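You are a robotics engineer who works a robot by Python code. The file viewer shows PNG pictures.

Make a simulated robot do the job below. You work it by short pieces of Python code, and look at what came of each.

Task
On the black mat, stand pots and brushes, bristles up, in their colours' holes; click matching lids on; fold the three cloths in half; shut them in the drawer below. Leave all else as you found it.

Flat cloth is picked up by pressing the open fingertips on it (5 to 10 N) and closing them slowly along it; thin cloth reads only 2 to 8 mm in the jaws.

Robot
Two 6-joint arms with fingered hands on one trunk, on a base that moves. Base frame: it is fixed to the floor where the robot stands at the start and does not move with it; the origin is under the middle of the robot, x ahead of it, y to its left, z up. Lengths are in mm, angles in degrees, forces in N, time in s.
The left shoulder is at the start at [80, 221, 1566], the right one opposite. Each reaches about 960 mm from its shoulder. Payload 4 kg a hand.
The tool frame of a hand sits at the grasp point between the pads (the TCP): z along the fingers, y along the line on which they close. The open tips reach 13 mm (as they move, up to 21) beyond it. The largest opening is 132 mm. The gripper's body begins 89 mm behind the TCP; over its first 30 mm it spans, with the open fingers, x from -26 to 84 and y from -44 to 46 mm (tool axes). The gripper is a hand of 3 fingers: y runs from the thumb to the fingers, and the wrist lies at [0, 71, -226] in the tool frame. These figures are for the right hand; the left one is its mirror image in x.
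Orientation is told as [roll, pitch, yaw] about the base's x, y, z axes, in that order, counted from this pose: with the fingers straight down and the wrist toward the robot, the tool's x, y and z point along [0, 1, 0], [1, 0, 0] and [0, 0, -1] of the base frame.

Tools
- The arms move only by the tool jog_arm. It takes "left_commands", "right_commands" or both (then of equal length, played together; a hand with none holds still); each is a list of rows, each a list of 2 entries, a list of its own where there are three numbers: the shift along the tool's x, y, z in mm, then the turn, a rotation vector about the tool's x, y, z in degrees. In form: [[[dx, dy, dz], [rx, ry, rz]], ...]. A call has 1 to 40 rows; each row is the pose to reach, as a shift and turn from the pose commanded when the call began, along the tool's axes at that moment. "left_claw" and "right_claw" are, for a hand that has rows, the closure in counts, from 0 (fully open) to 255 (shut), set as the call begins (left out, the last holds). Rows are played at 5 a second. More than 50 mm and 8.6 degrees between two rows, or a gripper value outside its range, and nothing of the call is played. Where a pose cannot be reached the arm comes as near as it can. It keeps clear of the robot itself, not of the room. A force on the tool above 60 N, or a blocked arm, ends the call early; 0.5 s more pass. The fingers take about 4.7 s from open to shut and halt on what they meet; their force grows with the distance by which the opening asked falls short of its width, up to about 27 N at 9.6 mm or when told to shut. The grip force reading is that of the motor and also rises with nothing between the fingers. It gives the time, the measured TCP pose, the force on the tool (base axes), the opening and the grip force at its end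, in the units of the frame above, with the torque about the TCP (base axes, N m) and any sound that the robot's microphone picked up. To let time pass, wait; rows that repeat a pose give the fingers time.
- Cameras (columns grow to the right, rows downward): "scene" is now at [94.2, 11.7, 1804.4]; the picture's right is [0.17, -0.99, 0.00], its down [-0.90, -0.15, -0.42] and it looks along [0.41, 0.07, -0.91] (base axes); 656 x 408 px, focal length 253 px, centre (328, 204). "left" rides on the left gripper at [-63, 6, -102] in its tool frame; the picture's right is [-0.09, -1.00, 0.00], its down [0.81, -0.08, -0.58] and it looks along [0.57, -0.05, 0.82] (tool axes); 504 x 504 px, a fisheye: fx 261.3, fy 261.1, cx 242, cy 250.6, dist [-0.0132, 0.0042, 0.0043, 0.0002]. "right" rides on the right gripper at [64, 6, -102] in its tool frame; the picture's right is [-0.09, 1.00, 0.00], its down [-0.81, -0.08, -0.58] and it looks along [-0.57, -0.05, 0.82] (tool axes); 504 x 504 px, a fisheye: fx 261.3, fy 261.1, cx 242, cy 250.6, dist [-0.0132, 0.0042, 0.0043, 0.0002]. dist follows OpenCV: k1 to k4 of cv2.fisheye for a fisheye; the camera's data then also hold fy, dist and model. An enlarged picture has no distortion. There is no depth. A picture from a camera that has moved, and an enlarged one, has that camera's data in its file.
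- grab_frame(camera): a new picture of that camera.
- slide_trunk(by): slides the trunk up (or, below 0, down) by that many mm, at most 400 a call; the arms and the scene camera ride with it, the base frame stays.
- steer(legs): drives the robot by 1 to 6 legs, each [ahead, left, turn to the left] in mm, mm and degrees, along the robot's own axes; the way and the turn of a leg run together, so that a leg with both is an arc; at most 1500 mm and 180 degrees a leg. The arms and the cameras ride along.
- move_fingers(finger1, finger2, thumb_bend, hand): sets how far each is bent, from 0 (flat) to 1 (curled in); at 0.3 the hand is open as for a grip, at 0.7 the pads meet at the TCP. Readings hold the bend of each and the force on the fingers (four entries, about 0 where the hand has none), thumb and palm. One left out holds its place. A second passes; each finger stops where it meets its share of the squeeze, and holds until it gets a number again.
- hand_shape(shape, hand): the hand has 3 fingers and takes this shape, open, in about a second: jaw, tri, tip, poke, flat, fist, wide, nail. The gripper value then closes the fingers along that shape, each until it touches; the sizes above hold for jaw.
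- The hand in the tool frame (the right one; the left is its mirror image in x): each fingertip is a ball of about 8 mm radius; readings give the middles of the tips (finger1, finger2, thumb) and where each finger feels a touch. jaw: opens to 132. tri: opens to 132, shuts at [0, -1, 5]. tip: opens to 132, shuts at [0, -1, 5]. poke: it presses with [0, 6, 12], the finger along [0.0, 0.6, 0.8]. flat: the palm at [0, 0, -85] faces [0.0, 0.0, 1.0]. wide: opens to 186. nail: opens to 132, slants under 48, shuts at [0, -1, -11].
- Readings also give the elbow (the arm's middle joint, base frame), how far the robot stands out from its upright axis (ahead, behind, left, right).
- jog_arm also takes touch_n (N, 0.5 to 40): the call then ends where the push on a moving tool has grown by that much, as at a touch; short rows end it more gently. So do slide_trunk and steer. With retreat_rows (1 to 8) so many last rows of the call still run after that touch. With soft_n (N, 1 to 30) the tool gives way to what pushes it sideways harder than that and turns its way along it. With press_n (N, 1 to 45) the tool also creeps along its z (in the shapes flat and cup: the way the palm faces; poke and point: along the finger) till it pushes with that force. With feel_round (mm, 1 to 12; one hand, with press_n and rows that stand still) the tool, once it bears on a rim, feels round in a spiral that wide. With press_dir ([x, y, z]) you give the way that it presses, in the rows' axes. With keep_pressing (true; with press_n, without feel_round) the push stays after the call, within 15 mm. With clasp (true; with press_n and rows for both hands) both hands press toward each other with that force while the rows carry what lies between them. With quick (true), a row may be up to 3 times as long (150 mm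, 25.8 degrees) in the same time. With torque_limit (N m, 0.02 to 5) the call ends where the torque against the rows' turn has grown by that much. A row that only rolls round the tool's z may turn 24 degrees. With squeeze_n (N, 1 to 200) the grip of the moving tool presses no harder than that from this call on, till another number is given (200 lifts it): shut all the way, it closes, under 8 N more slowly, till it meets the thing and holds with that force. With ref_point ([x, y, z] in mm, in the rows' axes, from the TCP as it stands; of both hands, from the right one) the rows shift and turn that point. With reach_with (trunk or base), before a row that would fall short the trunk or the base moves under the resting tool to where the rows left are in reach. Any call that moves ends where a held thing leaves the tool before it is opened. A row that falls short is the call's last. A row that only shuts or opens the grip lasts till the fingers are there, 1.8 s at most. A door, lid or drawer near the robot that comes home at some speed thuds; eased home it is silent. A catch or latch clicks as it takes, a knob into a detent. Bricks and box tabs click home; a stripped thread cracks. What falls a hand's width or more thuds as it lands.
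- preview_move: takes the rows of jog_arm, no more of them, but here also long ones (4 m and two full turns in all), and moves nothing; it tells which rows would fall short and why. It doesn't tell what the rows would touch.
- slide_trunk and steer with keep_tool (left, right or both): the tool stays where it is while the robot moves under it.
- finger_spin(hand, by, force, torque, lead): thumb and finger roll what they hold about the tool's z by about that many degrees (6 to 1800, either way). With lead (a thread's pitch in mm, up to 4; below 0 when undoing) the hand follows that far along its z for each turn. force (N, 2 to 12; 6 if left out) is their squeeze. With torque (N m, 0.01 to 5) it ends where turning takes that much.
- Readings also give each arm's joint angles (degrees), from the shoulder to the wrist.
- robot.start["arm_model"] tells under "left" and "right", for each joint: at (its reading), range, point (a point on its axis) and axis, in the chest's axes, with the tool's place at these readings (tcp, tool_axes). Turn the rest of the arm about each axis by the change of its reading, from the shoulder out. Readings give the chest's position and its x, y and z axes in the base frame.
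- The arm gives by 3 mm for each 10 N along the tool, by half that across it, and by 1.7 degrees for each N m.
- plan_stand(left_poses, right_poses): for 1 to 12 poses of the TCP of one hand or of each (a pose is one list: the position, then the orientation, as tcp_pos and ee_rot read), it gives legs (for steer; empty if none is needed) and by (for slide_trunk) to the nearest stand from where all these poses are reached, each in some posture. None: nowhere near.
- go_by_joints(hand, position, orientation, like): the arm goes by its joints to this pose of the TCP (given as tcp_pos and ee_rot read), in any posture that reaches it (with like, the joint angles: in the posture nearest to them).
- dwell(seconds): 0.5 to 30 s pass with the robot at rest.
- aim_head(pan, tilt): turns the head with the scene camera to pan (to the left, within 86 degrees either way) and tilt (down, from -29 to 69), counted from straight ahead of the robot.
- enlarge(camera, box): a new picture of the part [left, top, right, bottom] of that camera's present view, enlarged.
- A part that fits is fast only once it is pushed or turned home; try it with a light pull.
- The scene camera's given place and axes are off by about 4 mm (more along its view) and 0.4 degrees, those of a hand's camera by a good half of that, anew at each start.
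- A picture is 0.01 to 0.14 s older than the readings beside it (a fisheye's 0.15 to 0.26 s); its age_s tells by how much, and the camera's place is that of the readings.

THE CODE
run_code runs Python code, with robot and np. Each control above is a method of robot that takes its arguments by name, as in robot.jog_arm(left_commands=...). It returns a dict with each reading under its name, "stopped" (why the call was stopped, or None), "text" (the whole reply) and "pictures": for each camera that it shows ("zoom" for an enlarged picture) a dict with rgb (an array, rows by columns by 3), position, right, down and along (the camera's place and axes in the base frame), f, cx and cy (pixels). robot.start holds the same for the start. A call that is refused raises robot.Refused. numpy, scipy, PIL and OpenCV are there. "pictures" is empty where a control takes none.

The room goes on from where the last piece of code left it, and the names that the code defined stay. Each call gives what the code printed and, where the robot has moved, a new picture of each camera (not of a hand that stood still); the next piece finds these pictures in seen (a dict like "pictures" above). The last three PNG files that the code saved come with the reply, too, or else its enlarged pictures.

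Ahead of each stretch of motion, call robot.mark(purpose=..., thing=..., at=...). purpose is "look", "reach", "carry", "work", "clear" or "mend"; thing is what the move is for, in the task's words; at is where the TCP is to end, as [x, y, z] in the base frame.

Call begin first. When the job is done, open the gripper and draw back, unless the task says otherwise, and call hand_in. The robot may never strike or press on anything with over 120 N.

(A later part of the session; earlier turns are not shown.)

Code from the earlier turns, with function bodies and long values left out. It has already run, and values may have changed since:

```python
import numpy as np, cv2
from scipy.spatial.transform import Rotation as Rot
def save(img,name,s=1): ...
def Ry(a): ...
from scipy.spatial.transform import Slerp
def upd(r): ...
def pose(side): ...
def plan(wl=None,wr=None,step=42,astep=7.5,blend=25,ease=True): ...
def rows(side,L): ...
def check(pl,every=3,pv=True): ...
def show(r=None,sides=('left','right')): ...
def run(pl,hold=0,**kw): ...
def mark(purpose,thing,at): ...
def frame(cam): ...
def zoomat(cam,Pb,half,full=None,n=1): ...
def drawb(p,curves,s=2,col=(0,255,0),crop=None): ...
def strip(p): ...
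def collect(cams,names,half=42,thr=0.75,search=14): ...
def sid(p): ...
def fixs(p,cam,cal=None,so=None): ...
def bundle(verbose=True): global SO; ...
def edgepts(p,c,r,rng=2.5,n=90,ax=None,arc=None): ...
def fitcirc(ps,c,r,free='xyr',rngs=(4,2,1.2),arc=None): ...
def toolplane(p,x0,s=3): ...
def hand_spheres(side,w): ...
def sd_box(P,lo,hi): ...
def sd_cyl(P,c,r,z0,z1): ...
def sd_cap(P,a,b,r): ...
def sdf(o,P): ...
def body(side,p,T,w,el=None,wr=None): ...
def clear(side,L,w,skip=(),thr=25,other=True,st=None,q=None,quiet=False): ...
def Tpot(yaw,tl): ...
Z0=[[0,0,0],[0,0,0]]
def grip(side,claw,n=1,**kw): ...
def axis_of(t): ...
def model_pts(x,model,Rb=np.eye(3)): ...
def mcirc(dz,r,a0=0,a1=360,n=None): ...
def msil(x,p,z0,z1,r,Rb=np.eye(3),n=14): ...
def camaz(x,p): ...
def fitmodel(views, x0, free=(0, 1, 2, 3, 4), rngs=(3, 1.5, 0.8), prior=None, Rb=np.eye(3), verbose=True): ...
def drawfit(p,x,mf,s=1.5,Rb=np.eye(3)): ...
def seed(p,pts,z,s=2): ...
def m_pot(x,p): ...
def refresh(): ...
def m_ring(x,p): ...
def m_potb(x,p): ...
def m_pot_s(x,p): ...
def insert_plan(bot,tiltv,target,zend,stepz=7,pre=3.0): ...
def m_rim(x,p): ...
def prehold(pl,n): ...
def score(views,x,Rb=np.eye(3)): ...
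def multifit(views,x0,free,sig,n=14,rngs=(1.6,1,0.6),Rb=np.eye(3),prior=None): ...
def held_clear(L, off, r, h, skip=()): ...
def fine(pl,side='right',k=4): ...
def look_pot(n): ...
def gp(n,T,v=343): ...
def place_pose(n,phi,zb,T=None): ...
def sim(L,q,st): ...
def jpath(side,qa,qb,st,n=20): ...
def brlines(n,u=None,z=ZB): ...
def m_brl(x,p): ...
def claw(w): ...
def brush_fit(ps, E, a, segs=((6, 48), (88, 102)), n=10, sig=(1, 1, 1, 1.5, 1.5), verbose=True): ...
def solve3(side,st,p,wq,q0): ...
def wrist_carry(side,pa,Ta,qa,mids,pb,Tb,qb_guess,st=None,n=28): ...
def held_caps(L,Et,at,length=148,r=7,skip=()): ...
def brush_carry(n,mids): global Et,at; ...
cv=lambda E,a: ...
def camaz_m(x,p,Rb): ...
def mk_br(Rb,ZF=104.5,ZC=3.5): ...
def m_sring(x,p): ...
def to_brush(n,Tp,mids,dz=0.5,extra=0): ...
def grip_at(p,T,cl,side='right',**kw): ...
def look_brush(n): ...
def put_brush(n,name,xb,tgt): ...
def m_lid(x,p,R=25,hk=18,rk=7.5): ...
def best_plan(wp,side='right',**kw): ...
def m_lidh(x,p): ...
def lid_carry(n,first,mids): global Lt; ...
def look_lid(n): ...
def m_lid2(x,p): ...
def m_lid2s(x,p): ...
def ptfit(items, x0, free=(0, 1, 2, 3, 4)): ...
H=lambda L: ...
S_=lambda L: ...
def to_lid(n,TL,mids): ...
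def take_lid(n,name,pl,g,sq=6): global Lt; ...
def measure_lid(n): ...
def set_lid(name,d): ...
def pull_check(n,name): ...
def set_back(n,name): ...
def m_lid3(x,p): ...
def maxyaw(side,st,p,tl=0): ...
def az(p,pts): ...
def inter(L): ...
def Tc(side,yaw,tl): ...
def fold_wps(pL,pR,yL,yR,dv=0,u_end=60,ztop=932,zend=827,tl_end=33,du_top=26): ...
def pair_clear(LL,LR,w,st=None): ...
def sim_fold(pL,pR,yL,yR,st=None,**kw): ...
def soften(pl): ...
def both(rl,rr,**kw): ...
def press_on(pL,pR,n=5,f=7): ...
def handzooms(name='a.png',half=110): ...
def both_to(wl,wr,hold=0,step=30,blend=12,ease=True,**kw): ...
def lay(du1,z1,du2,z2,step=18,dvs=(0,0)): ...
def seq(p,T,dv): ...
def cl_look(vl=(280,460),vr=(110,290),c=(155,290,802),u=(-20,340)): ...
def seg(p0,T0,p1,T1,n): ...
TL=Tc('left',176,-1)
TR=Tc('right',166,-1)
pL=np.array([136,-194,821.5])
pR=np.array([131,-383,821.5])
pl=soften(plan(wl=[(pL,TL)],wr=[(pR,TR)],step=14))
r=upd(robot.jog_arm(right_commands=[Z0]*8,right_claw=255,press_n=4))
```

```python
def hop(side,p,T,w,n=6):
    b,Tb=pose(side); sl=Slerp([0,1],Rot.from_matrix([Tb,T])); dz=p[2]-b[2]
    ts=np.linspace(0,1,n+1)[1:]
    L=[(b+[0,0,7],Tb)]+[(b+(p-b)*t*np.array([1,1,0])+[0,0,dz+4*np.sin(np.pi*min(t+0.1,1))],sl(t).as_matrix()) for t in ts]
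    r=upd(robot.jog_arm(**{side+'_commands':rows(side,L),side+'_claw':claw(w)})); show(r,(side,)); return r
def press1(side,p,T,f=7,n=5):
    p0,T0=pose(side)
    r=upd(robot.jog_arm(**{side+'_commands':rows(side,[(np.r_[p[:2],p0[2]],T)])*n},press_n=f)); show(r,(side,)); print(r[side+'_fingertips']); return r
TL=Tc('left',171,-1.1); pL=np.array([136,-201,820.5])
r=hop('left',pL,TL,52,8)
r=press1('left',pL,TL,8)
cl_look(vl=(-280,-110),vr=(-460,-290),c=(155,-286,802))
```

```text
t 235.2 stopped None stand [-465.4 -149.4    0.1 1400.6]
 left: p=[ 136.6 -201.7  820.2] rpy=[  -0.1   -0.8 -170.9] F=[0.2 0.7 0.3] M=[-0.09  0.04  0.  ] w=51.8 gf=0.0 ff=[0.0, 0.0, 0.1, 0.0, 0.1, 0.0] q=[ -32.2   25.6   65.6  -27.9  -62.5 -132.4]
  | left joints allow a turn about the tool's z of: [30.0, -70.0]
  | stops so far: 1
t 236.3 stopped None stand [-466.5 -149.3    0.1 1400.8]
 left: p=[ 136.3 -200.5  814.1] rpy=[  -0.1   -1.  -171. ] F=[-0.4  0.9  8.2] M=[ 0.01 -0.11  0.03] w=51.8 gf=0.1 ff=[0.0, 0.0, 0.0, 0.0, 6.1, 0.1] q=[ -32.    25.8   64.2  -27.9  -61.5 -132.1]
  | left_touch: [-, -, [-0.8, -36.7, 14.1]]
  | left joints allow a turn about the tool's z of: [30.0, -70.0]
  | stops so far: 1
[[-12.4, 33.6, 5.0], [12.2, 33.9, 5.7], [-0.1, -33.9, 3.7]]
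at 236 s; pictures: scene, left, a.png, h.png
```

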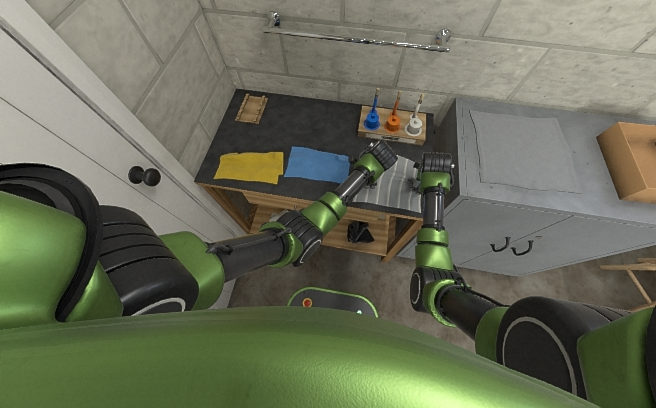

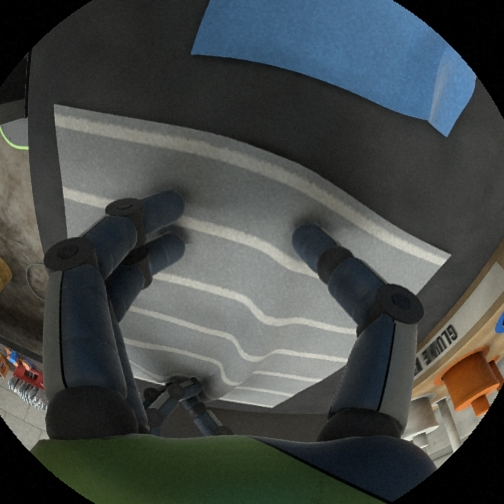

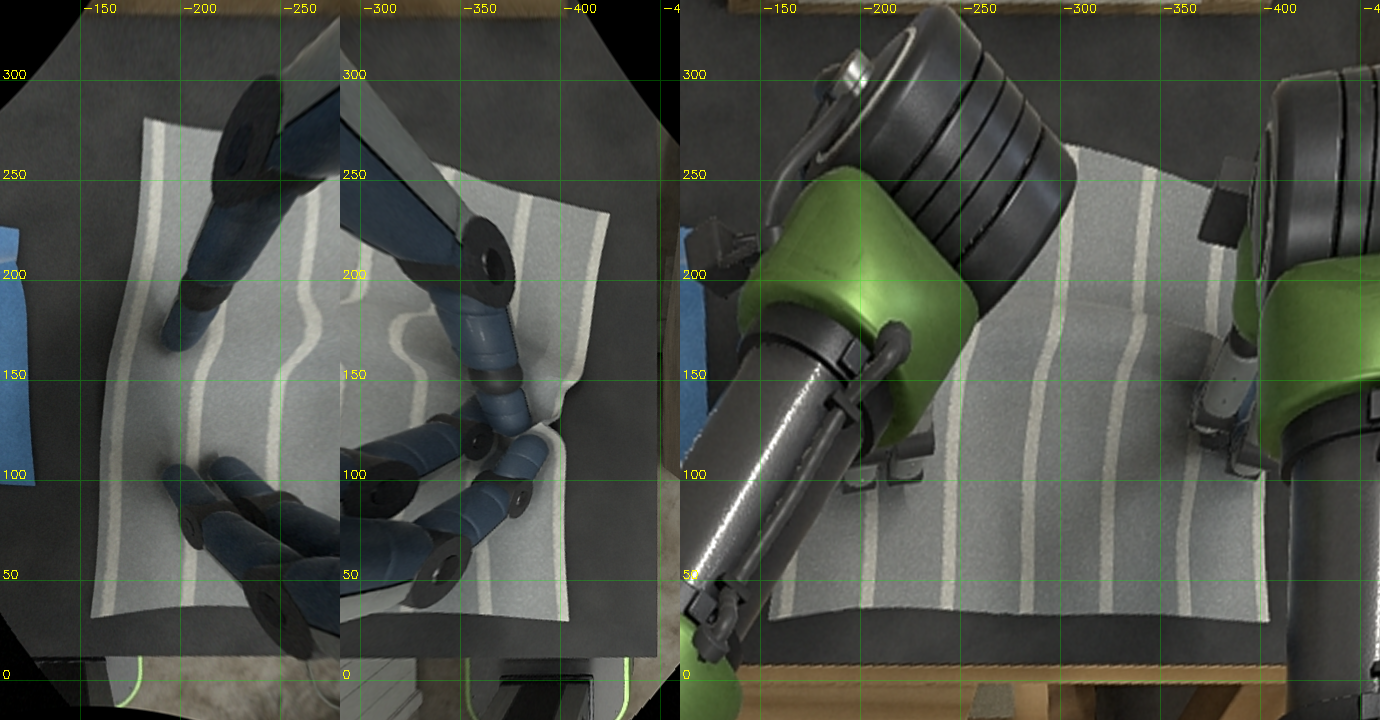

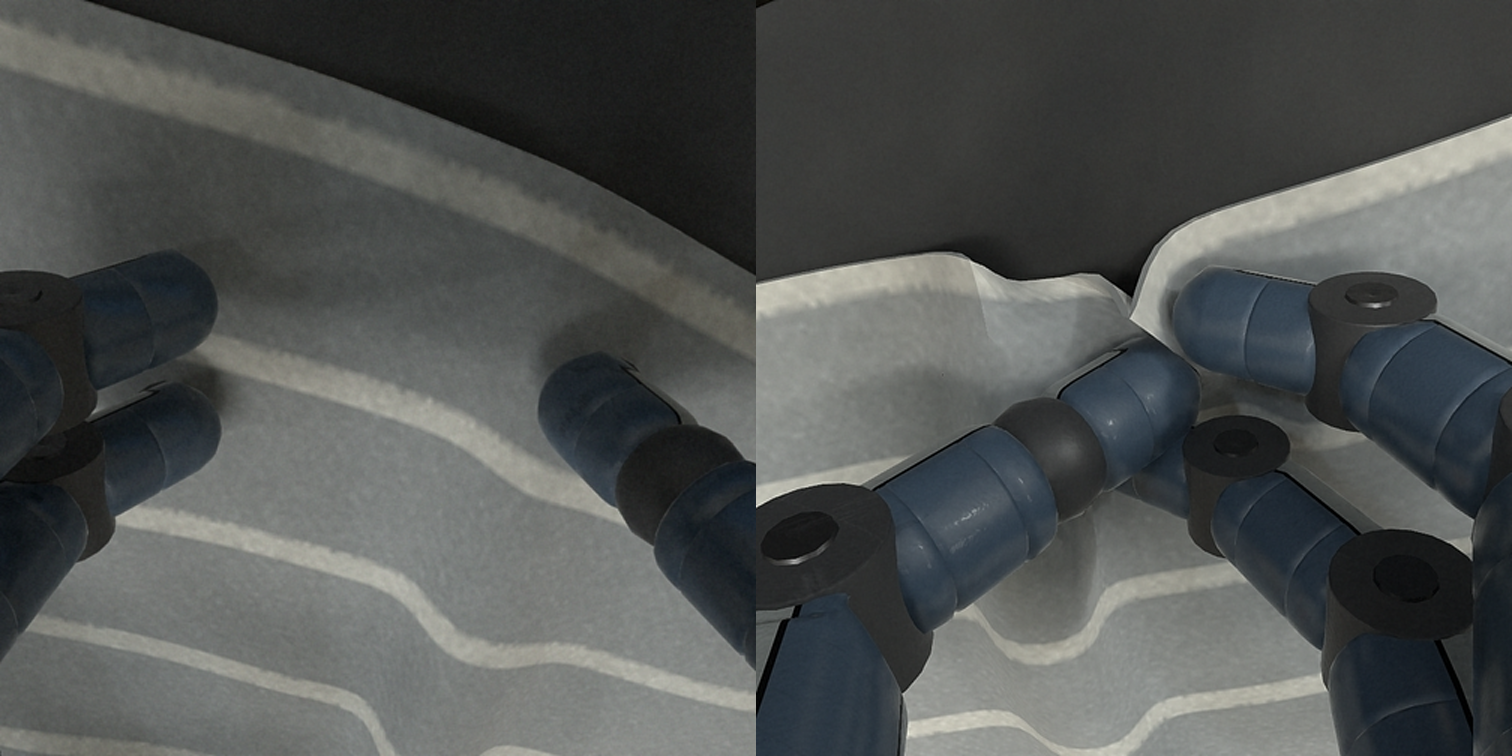

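```python
r=upd(robot.jog_arm(left_commands=[Z0]*14,left_claw=255,press_n=7)); show(r); print(r['left_fingertips'],r['right_fingertips'])
cl_look(vl=(-280,-110),vr=(-460,-290),c=(155,-286,802))
```

```text
t 241.6 stopped None stand [-466.2 -149.3    0.1 1400.6]
 left: p=[ 135.1 -200.5  811.9] rpy=[  -0.3   -1.4 -171. ] F=[-0.8  0.5  6.4] M=[0.08 0.05 0.02] w=13.2 gf=27.0 ff=[0.0, 0.1, 0.1, 0.0, 0.0, 0.0] q=[ -32.1   26.    63.7  -27.8  -61.6 -132.1]
 right: p=[ 131.  -383.1  813.8] rpy=[  0.1  -1.3 166. ] F=[-0.5 -0.2  1.4] M=[ 0.08 -0.04  0.02] w=0.0 gf=27.9 ff=[0.0, 0.0, 0.1, 0.0, 0.0, 0.1] q=[   0.    11.    85.7  -10.5  -59.2 -163.4]
  | left joints allow a turn about the tool's z of: [30.0, -70.0]
  | stops so far: 1
[[-11.7, 3.9, 2.9], [12.0, 7.6, 1.8], [0.3, -8.6, -0.3]] [[11.8, 15.5, 2.7], [-12.3, -1.7, 3.7], [-0.6, 1.9, -0.5]]
at 242 s; pictures: scene, left, a.png, h.png
```

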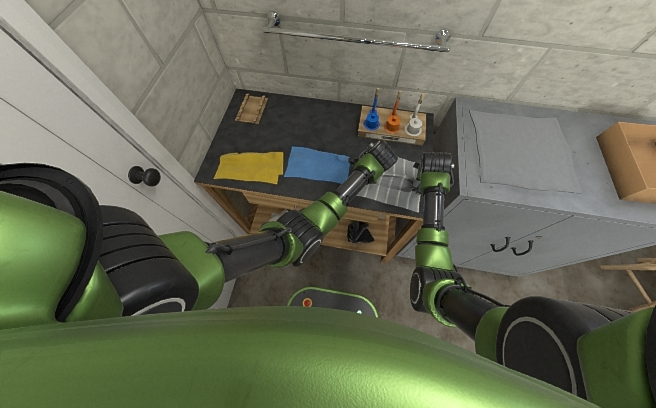

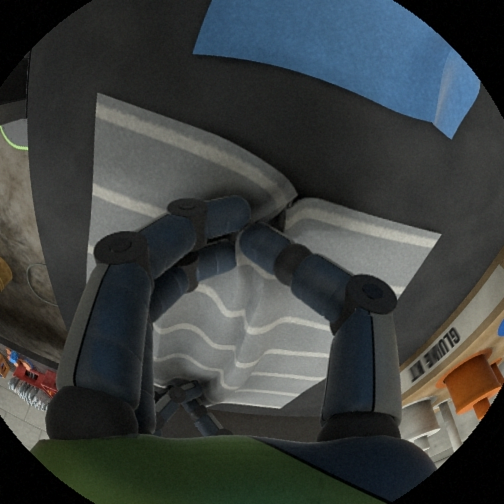

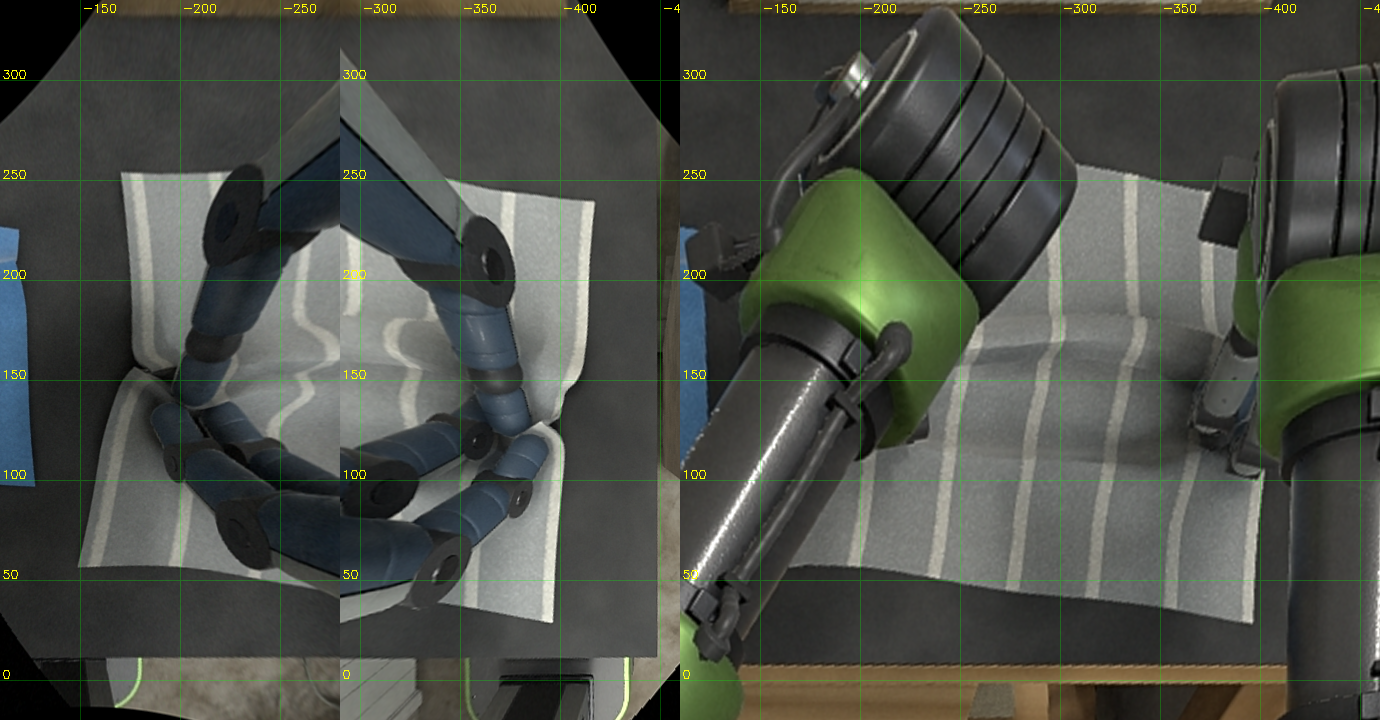

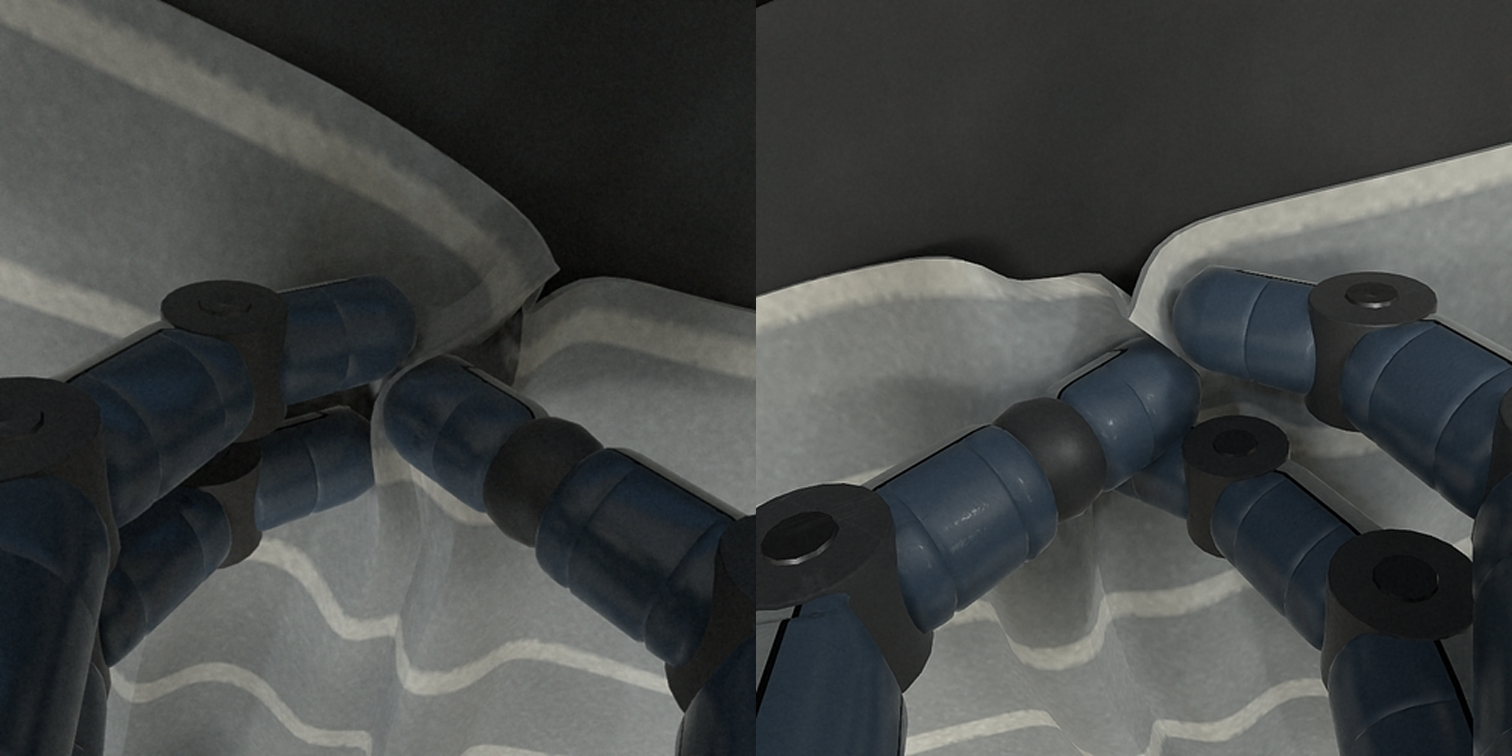

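```python
(a,Ta),(b,Tb)=pose('left'),pose('right')
TL=Tc('left',176,-1); TR=Tc('right',166,-1)
off=np.array([6,-179.5,0])
WL=[a+[-2,0,28],np.array([88,-201,917.]),np.array([22,-201,952.]),np.array([-38,-201,938.]),np.array([-40,-201,890.])]
wl=[(p,TL) for p in WL]; wr=[(b+[0,1,26],None)]+[(p+off,TR) for p in WL[1:]]
pl1=plan(wl=wl,wr=wr,step=22,blend=25)
check(pl1,every=4)
for s in ('left','right'): clear(s,pl1[s],8,skip=('mat',),other=False,thr=50)
pair_clear(pl1['left'],pl1['right'],8)
```

```text
left 15 rows
  0 p=[ 134.3 -200.5  823.5] e= 0.0 dq=   3 q=[ -31.5   25.2   66.5  -26.1  -62.3 -135.5] el=[-223.7  -30.3 1078.1] wr=[  69.  -209.2 1050.6]
  4 p=[  98.  -200.9  899.6] e= 0.0 dq=   5 q=[ -33.4   20.2   86.7  -23.2  -75.5 -143.2] el=[-251.1  -19.9 1062.5] wr=[  31.4 -205.8 1126.4]
  8 p=[  28.8 -201.   946.1] e= 0.0 dq=   4 q=[ -38.3   13.9  103.9  -25.   -87.3 -143.5] el=[-289.1   -7.8 1046.4] wr=[ -37.8 -205.9 1172.9]
 12 p=[ -39.  -201.   914.4] e= 0.0 dq=   2 q=[ -44.4    5.   110.   -28.   -87.1 -137.4] el=[-338.7   21.9 1030.8] wr=[-105.6 -205.9 1141.2]
 14 p=[ -40. -201.  890.] e= 0.0 dq=   1 q=[ -44.5    3.8  107.2  -28.2  -83.7 -135.4] el=[-344.3   27.1 1029.4] wr=[-106.6 -205.9 1116.8]
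right 15 rows
  0 p=[ 131.  -382.6  825.2] e= 0.0 dq=   2 q=[  -0.5   11.5   86.6  -10.5  -60.8 -163.5] el=[-276.5 -369.7 1041. ] wr=[  67.5 -366.4 1052.4]
  4 p=[ 100.6 -380.8  902. ] e= 0.0 dq=   4 q=[  -0.8    8.6  103.4   -9.9  -74.3 -165.7] el=[-295.  -369.3 1035.7] wr=[  36.2 -363.9 1128.8]
  8 p=[  32.6 -380.5  946.6] e= 0.0 dq=   4 q=[  -1.1    1.1  120.4   -9.8  -83.7 -167.2] el=[-343.3 -369.9 1026.6] wr=[ -32.1 -363.4 1173.4]
 12 p=[ -33.  -380.5  913.9] e= 0.0 dq=   4 q=[  -1.4  -10.9  126.7  -10.1  -78.1 -165.9] el=[-421.7 -371.7 1025.2] wr=[ -97.7 -363.4 1140.7]
 14 p=[ -34.  -380.5  890. ] e= 0.0 dq=   1 q=[  -1.4  -12.2  123.7  -10.3  -73.9 -165.1] el=[-430.5 -371.9 1026.1] wr=[ -98.7 -363.4 1116.8]
every row is in reach
left fingertips at the last pose, as now bent (base frame): [[536.0, 8.0, 883.0], [539.0, -16.0, 884.0], [551.0, 0.0, 887.0]]
right fingertips at the last pose, as now bent (base frame): [[572.0, -189.0, 888.0], [590.0, -166.0, 885.0], [585.0, -177.0, 889.0]]
 left n=15 ikerr=0.0 qmin=[ -44.    4.   66.  -28.  -90. -144.] qmax=[ -32.   25.  111.  -23.  -62. -135.] dq=6 {}
 right n=15 ikerr=0.0 qmin=[  -1.  -12.   87.  -10.  -84. -167.] qmax=[  -0.   11.  128.  -10.  -61. -163.] dq=4 {'cab': (42.2, 'cam', 0)}
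 pair (np.float64(29.1), 'wrist', 'wrist', 0)
at 242 s; pictures: scene
```

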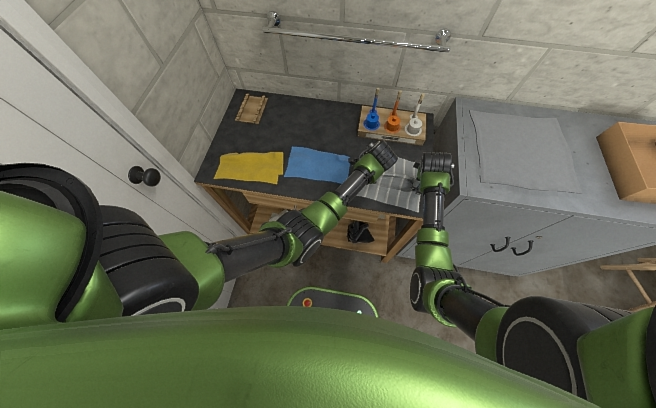

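```python
mark('work','striped cloth',WL[-1]+off/2)
print([p.round() for p,T in pl1['left'][:4]])
r=run({s:pl1[s][:2] for s in pl1}); print(r['left_fingertips'],r['right_fingertips'])
handzooms('h.png',110)
```

```text
[array([ 134., -200.,  824.]), array([ 129., -201.,  844.]), array([ 120., -201.,  863.]), array([ 109., -201.,  881.])]
t 242.5 stopped None stand [-465.3 -149.5    0.1 1400.6]
 left: p=[ 128.5 -200.5  840.9] rpy=[  -0.1   -1.  -175.7] F=[ 0.1 -0.2 -0.8] M=[ 0.03 -0.01  0.  ] w=8.9 gf=27.1 ff=[0.1, 0.0, 0.0, 0.0, 0.1, 0.1] q=[ -32.1   23.5   72.3  -24.3  -64.7 -139.6]
 right: p=[ 126.7 -382.2  845. ] rpy=[  0.1  -1.3 166. ] F=[-0.2 -0.7 -0.2] M=[ 0.13 -0.02  0.03] w=0.0 gf=27.1 ff=[0.0, 0.0, 0.0, 0.1, 0.0, 0.1] q=[  -0.1   10.5   91.6  -10.1  -64.5 -164.4]
  | left joints allow a turn about the tool's z of: [20.0, -100.0]
  | right joints allow a turn about the tool's z of: [100.0, 0.0]
  | stops so far: 1
[[-12.7, 4.2, 4.0], [12.1, 6.0, 2.2], [-0.4, -8.3, -0.2]] [[11.8, 15.5, 2.7], [-12.3, -1.7, 3.7], [-0.6, 1.9, -0.5]]
at 243 s; pictures: scene, right, left, h.png
```

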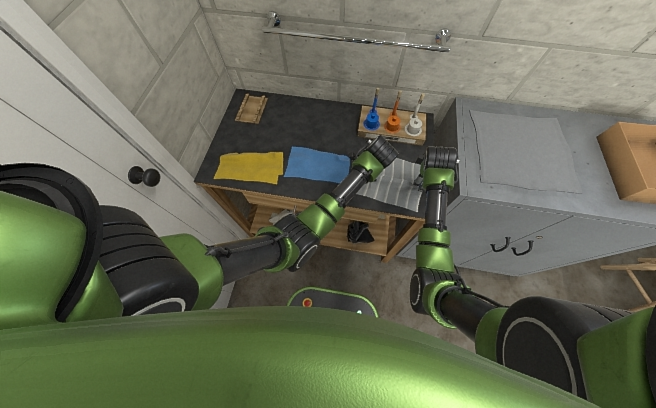

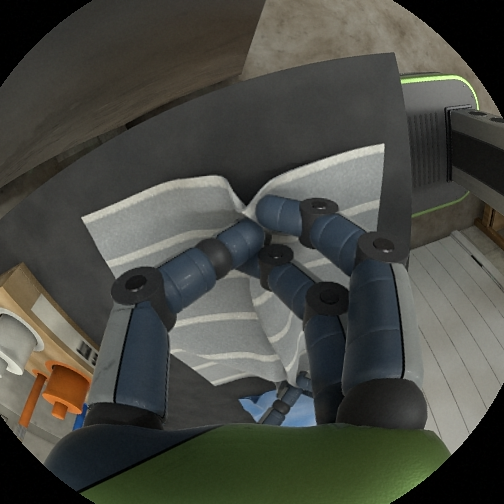

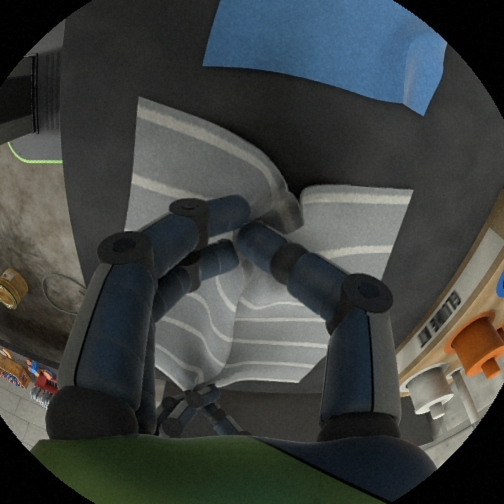

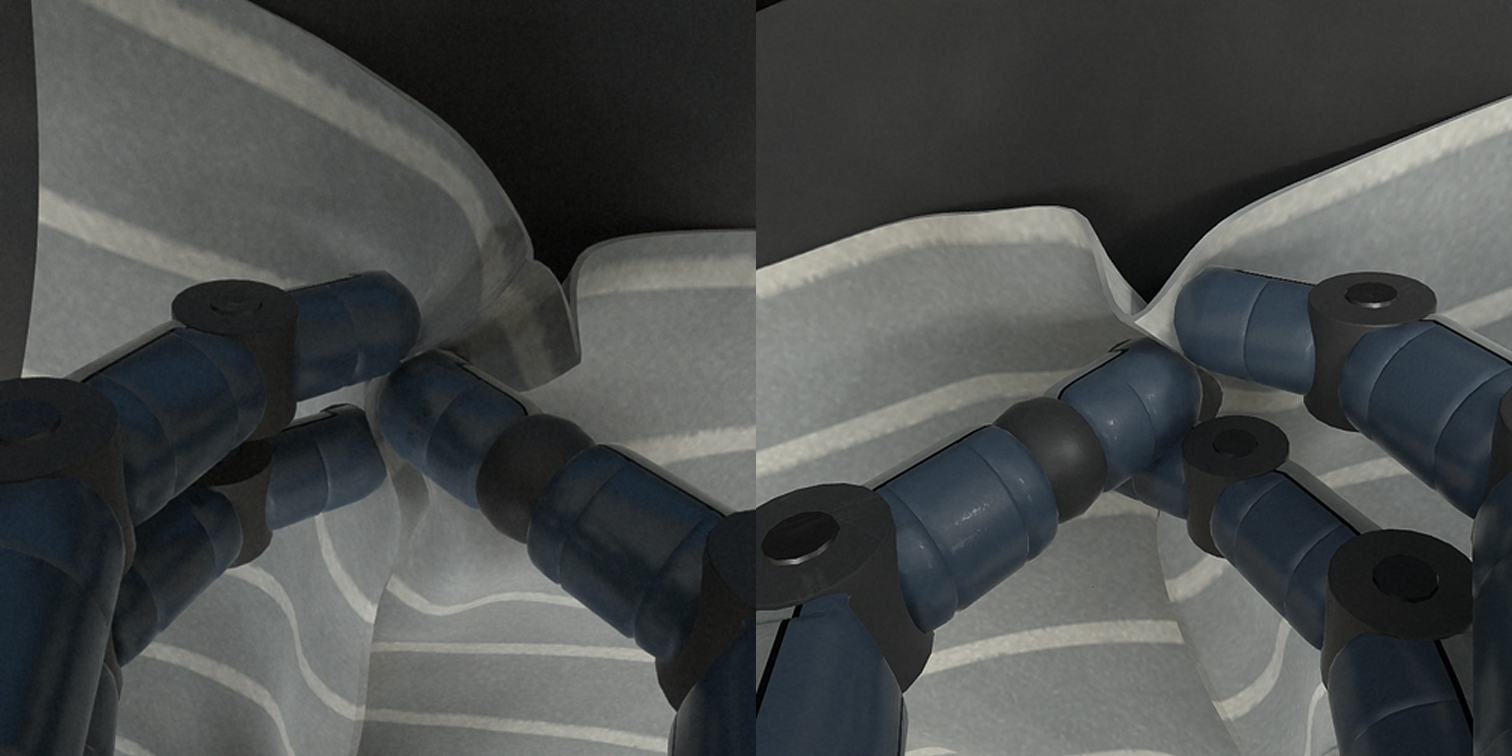

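```python
off=np.array([6,-183,0])
wl=[(p,TL) for p in WL[1:]]; wr=[(p+off,TR) for p in WL[1:]]
pl1=plan(wl=wl,wr=wr,step=22,blend=25)
r=run(pl1,hold=1); print(r['left_fingertips'],r['right_fingertips'])
def hang_look(c):
    F=frame('scene'); z=zoomat('scene',c,70,F,1); save(z['rgb'],'a.png',2)
    ims=[]
    for s in ('left','right'):
        Fh=frame(s); zz=zoomat(s,pose(s)[0]+[0,0,-60],150,Fh,1); ims.append(cv2.resize(zz['rgb'],None,fx=1.5,fy=1.5,interpolation=cv2.INTER_CUBIC))
    save(np.hstack(ims),'h.png')
hang_look((-30,-290,830))
```

```text
t 246.2 stopped None stand [-466.9 -149.2    0.1 1400.7]
 left: p=[ -39.2 -201.6  890. ] rpy=[  -0.1   -1.  -175.7] F=[0.5 0.6 0.5] M=[-0.08  0.11  0.02] w=6.6 gf=27.0 ff=[0.0, 0.1, 0.0, 0.0, 0.0, 0.0] q=[ -45.     4.1  107.   -28.6  -84.  -135. ]
 right: p=[ -33.9 -383.8  890.3] rpy=[  0.1  -1.2 166. ] F=[ 0.3 -0.5  0.3] M=[0.09 0.06 0.03] w=0.0 gf=27.2 ff=[0.0, 0.0, 0.0, 0.1, 0.0, 0.1] q=[   0.   -12.4  124.2   -9.4  -74.  -166.1]
  | left joints allow a turn about the tool's z of: [30.0, -50.0]
  | right joints allow a turn about the tool's z of: [80.0, 0.0]
  | stops so far: 1
[[-12.4, 2.9, 5.0], [12.2, 4.4, 2.0], [-0.4, -8.3, -0.2]] [[11.8, 15.5, 2.7], [-12.3, -1.7, 3.7], [-0.6, 1.9, -0.5]]
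at 249 s; pictures: scene, right, left, a.png, h.png
```

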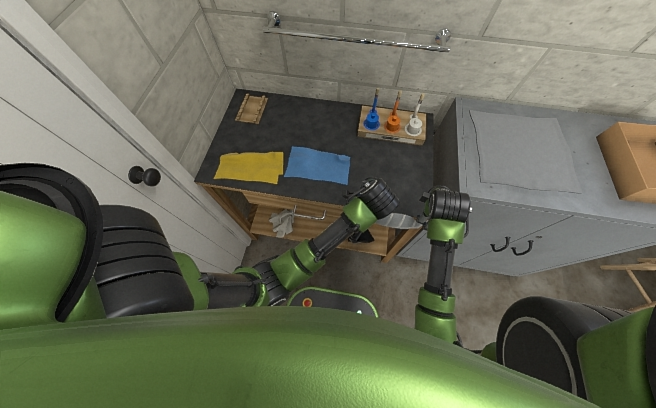

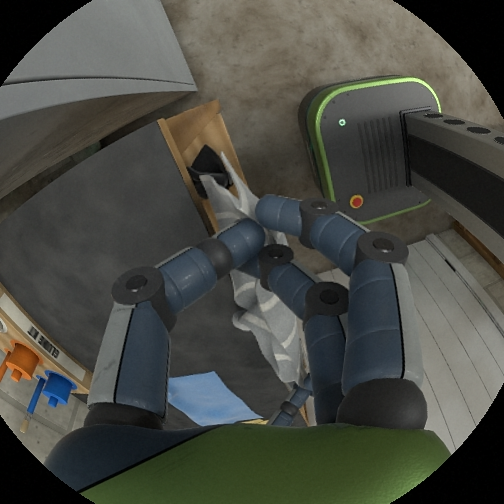

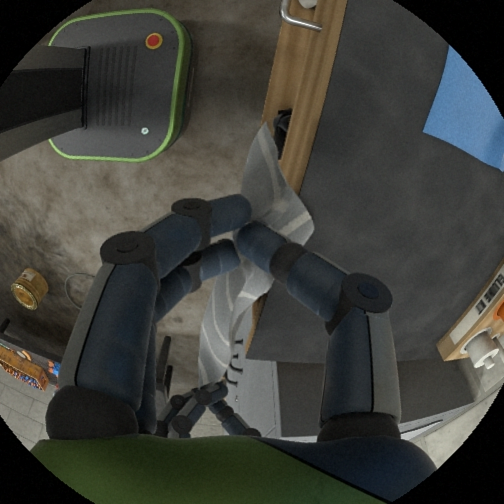

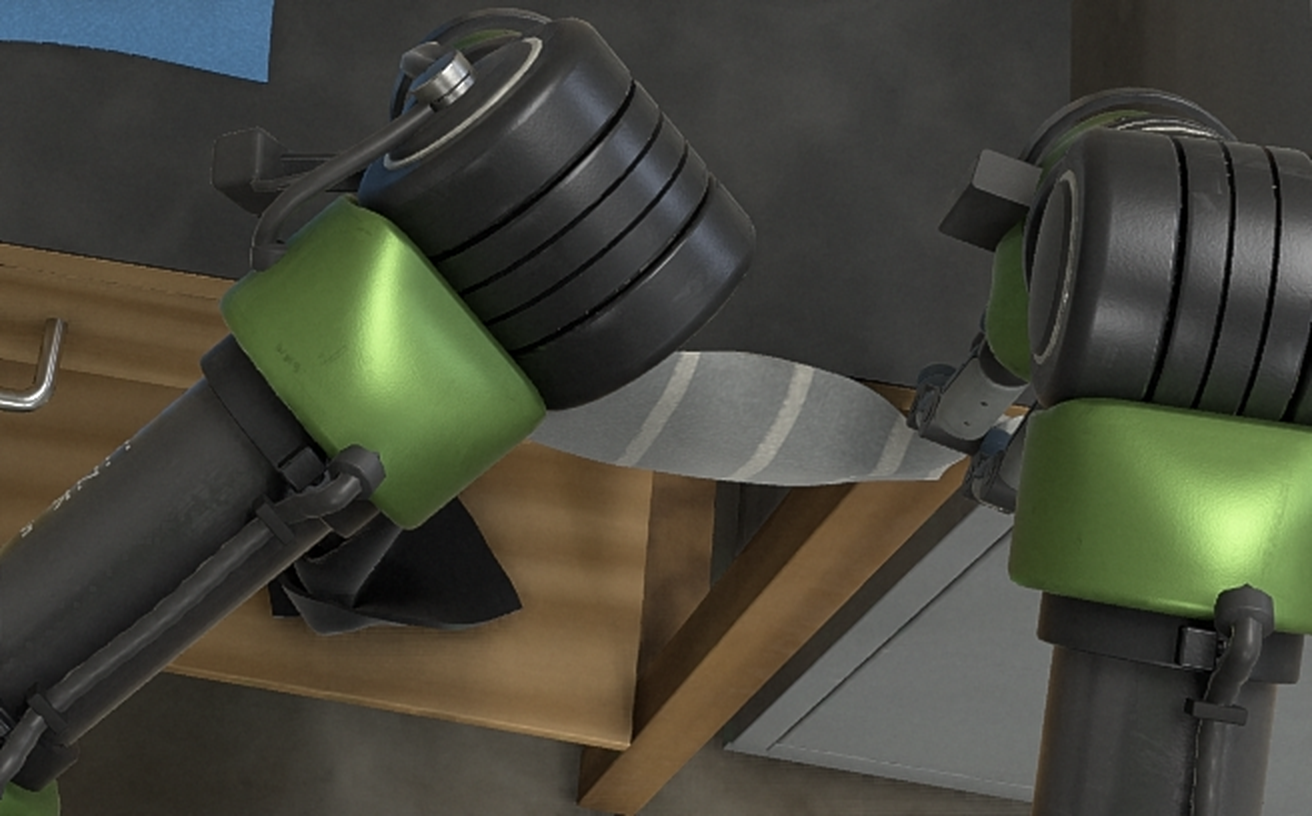

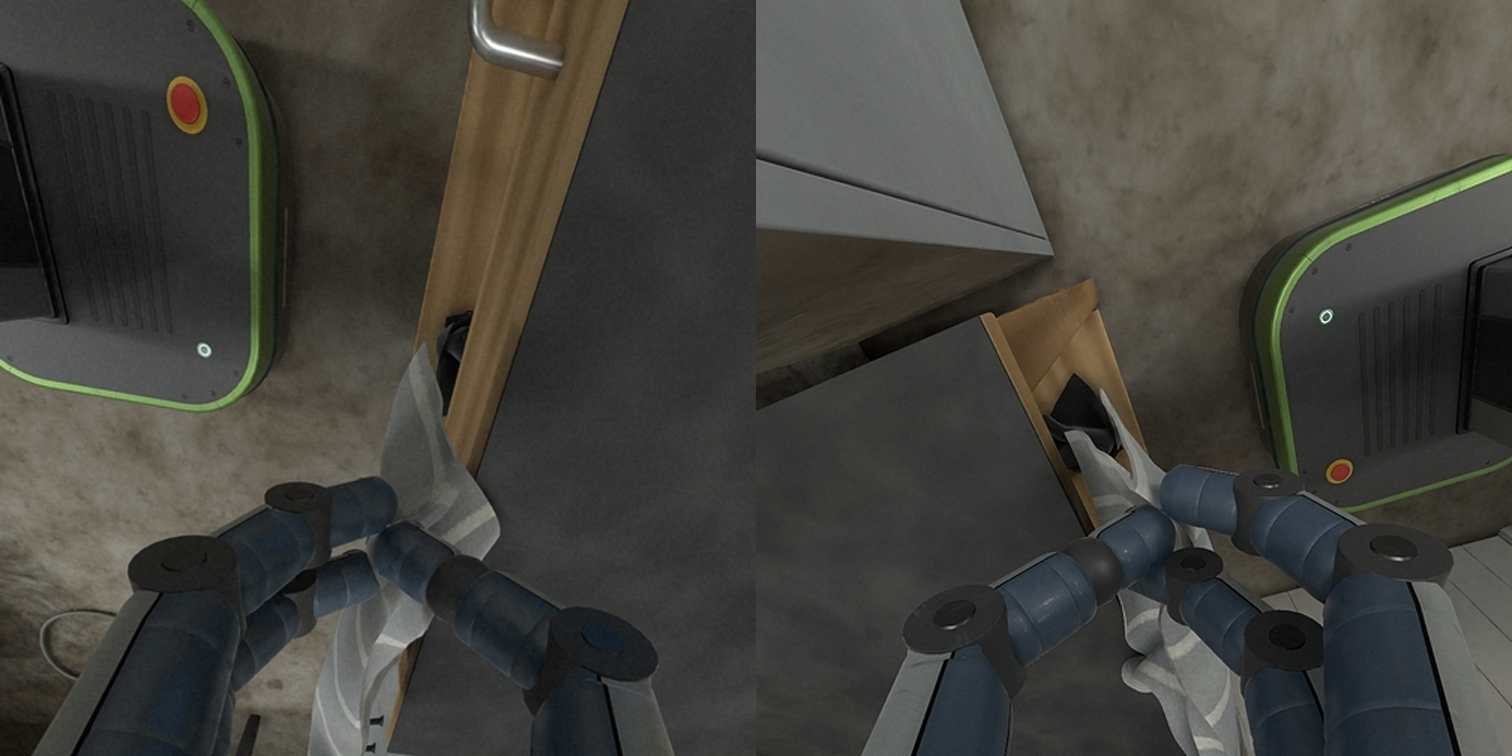

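```python
off=np.array([6,-189,0])
WL=[np.array([-15,-198,872.]),np.array([14,-196,856.]),np.array([80,-195,836.]),np.array([160,-195,824.])]
pl2=plan(wl=[(p,TL) for p in WL],wr=[(p+off,TR) for p in WL],step=18,blend=20)
check(pl2,every=30)
for s in ('left','right'): clear(s,pl2[s],8,other=False,thr=40)
mark('work','striped cloth',WL[-1]+off/2)
r=run(pl2,hold=1)
cl_look(vl=(-280,-110),vr=(-460,-290),c=(110,-286,802),u=(-20,260))
```

```text
left 14 rows
  0 p=[ -31.8 -200.5  884.5] e= 0.0 dq=   2 q=[ -43.6    4.5  105.4  -28.   -82.4 -135.5] el=[-340.9   24.6 1030.4] wr=[ -98.4 -205.7 1111.3]
 13 p=[ 160. -195.  824.] e= 0.0 dq=   2 q=[ -29.4   28.5   61.3  -24.   -58.1 -139.8] el=[-204.9  -32.8 1089.8] wr=[  93.4 -199.9 1050.8]
right 14 rows
  0 p=[ -26.5 -384.7  884.8] e= 0.0 dq=   2 q=[  -0.4  -11.1  121.8   -9.6  -73.1 -165.9] el=[-423.7 -371.1 1025.4] wr=[ -90.6 -368.2 1111.8]
 13 p=[ 166. -384.  824.] e= 0.0 dq=   2 q=[  -0.4   17.1   78.7  -10.9  -58.2 -163. ] el=[-242.8 -369.6 1053.7] wr=[ 101.3 -366.9 1050.8]
every row is in reach
left fingertips at the last pose, as now bent (base frame): [[730.0, 56.0, 818.0], [735.0, 32.0, 821.0], [744.0, 47.0, 823.0]]
right fingertips at the last pose, as now bent (base frame): [[768.0, -150.0, 823.0], [786.0, -126.0, 820.0], [781.0, -138.0, 824.0]]
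 left n=14 ikerr=0.0 qmin=[ -44.    5.   61.  -28.  -82. -140.] qmax=[ -29.   28.  105.  -24.  -58. -135.] dq=4 {'mat': (10.3, 'tip', 13)}
 right n=14 ikerr=0.0 qmin=[  -0.  -11.   79.  -11.  -73. -166.] qmax=[  -0.   17.  122.  -10.  -58. -163.] dq=4 {'mat': (10.3, 'tip', 13)}
t 257.2 stopped None stand [-464.9 -149.4    0.1 1400.6]
 left: p=[ 159.3 -195.4  823.7] rpy=[  -0.1   -1.1 -175.7] F=[-0.5  0.2 -0.2] M=[-0.03 -0.05 -0.01] w=6.6 gf=27.3 ff=[0.0, 0.1, 0.0, 0.0, 0.0, 0.0] q=[ -29.9   28.1   62.3  -24.3  -58.9 -139.3]
 right: p=[ 166.2 -384.1  824.5] rpy=[  0.3  -0.5 166. ] F=[-0.7 -0.3 -0.1] M=[ 0.04 -0.09  0.03] w=0.0 gf=26.7 ff=[0.0, 0.0, 0.0, 0.0, 0.0, 0.0] q=[   0.    16.1   80.5  -11.   -58.4 -163.2]
  | left joints allow a turn about the tool's z of: [20.0, -70.0]
  | right joints allow a turn about the tool's z of: [340.0, 0.0]
  | stops so far: 1
at 259 s; pictures: scene, right, left, a.png, h.png
```

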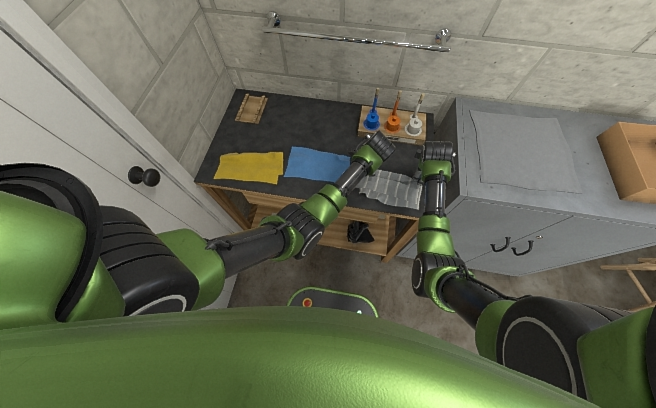

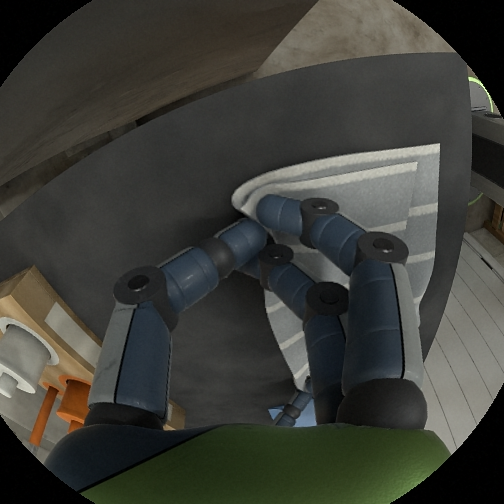

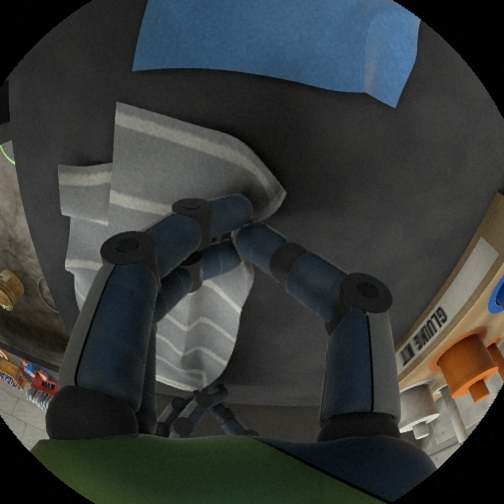

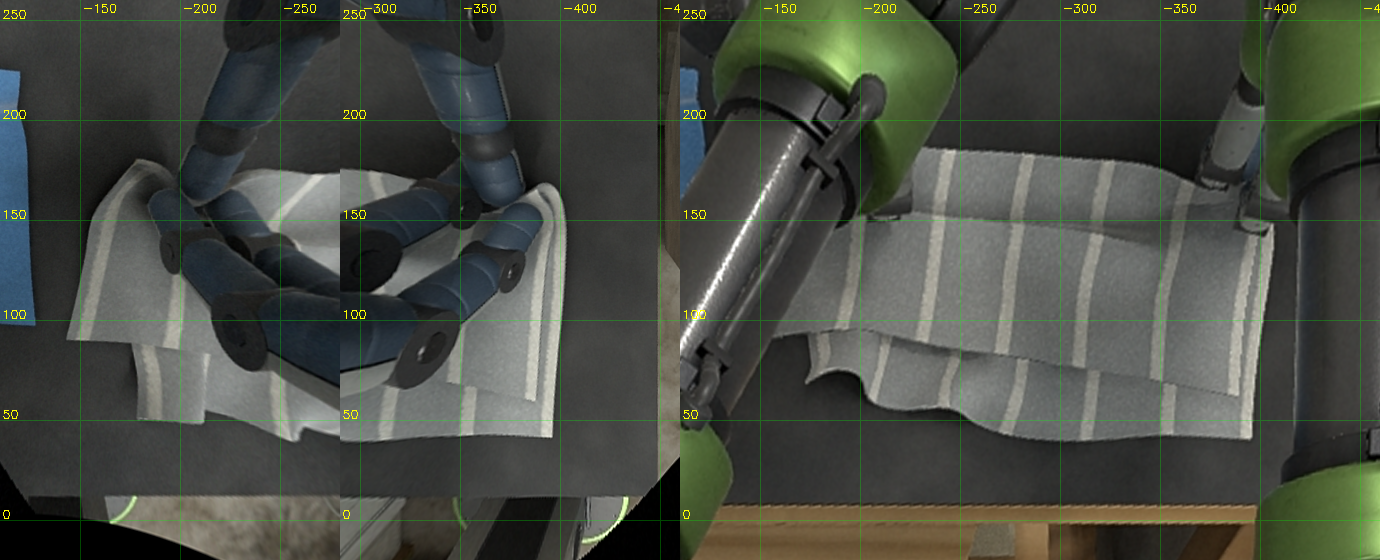

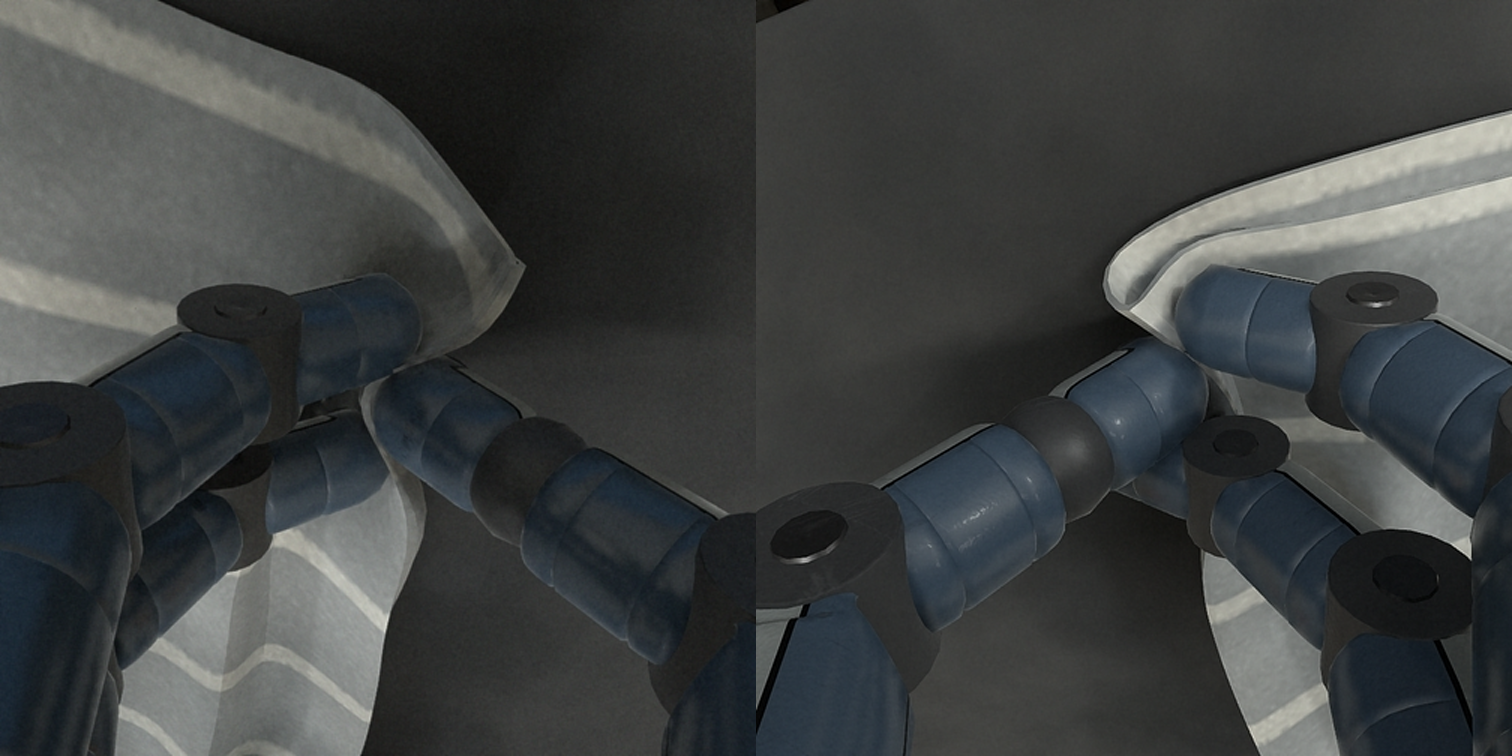

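```python
(a,Ta),(b,Tb)=pose('left'),pose('right')
mark('clear','striped cloth',(a+b)/2+[0,0,24])
LL=[(a+[d,0,h],Ta) for d,h in ((0,-1),(0,-1),(0,-1),(0,0),(0,4),(-1,14),(-4,24))]
LR=[(b+[d,0,h],Tb) for d,h in ((0,-1.5),(0,-1.5),(0,-1.5),(0,0),(0,4),(-2,14),(-6,24))]
r=run({'left':LL,'right':LR},left_claw=claw(28),right_claw=claw(28))
cl_look(vl=(-280,-110),vr=(-460,-290),c=(110,-286,802),u=(-20,260))
```

```text
t 261.1 stopped None stand [-464.8 -149.5    0.1 1400.6]
 left: p=[ 155.7 -195.4  847.6] rpy=[  -0.1   -1.1 -176.1] F=[ 0.3 -0.1 -0.5] M=[0.02 0.05 0.  ] w=29.0 gf=0.1 ff=[0.1, 0.0, 0.0, 0.1, 0.0, 0.0] q=[ -30.1   27.1   67.8  -23.1  -62.9 -141.7]
 right: p=[ 160.6 -384.7  848.4] rpy=[  0.3  -0.5 166. ] F=[ 0.3 -0.2 -0.8] M=[0.05 0.03 0.02] w=28.4 gf=0.1 ff=[0.0, 0.1, 0.1, 0.0, 0.0, 0.1] q=[   0.    15.3   85.6  -10.5  -62.6 -164.2]
  | left joints allow a turn about the tool's z of: [20.0, -80.0]
  | right joints allow a turn about the tool's z of: [110.0, 0.0]
  | stops so far: 1
at 261 s; pictures: scene, right, left, a.png, h.png
```

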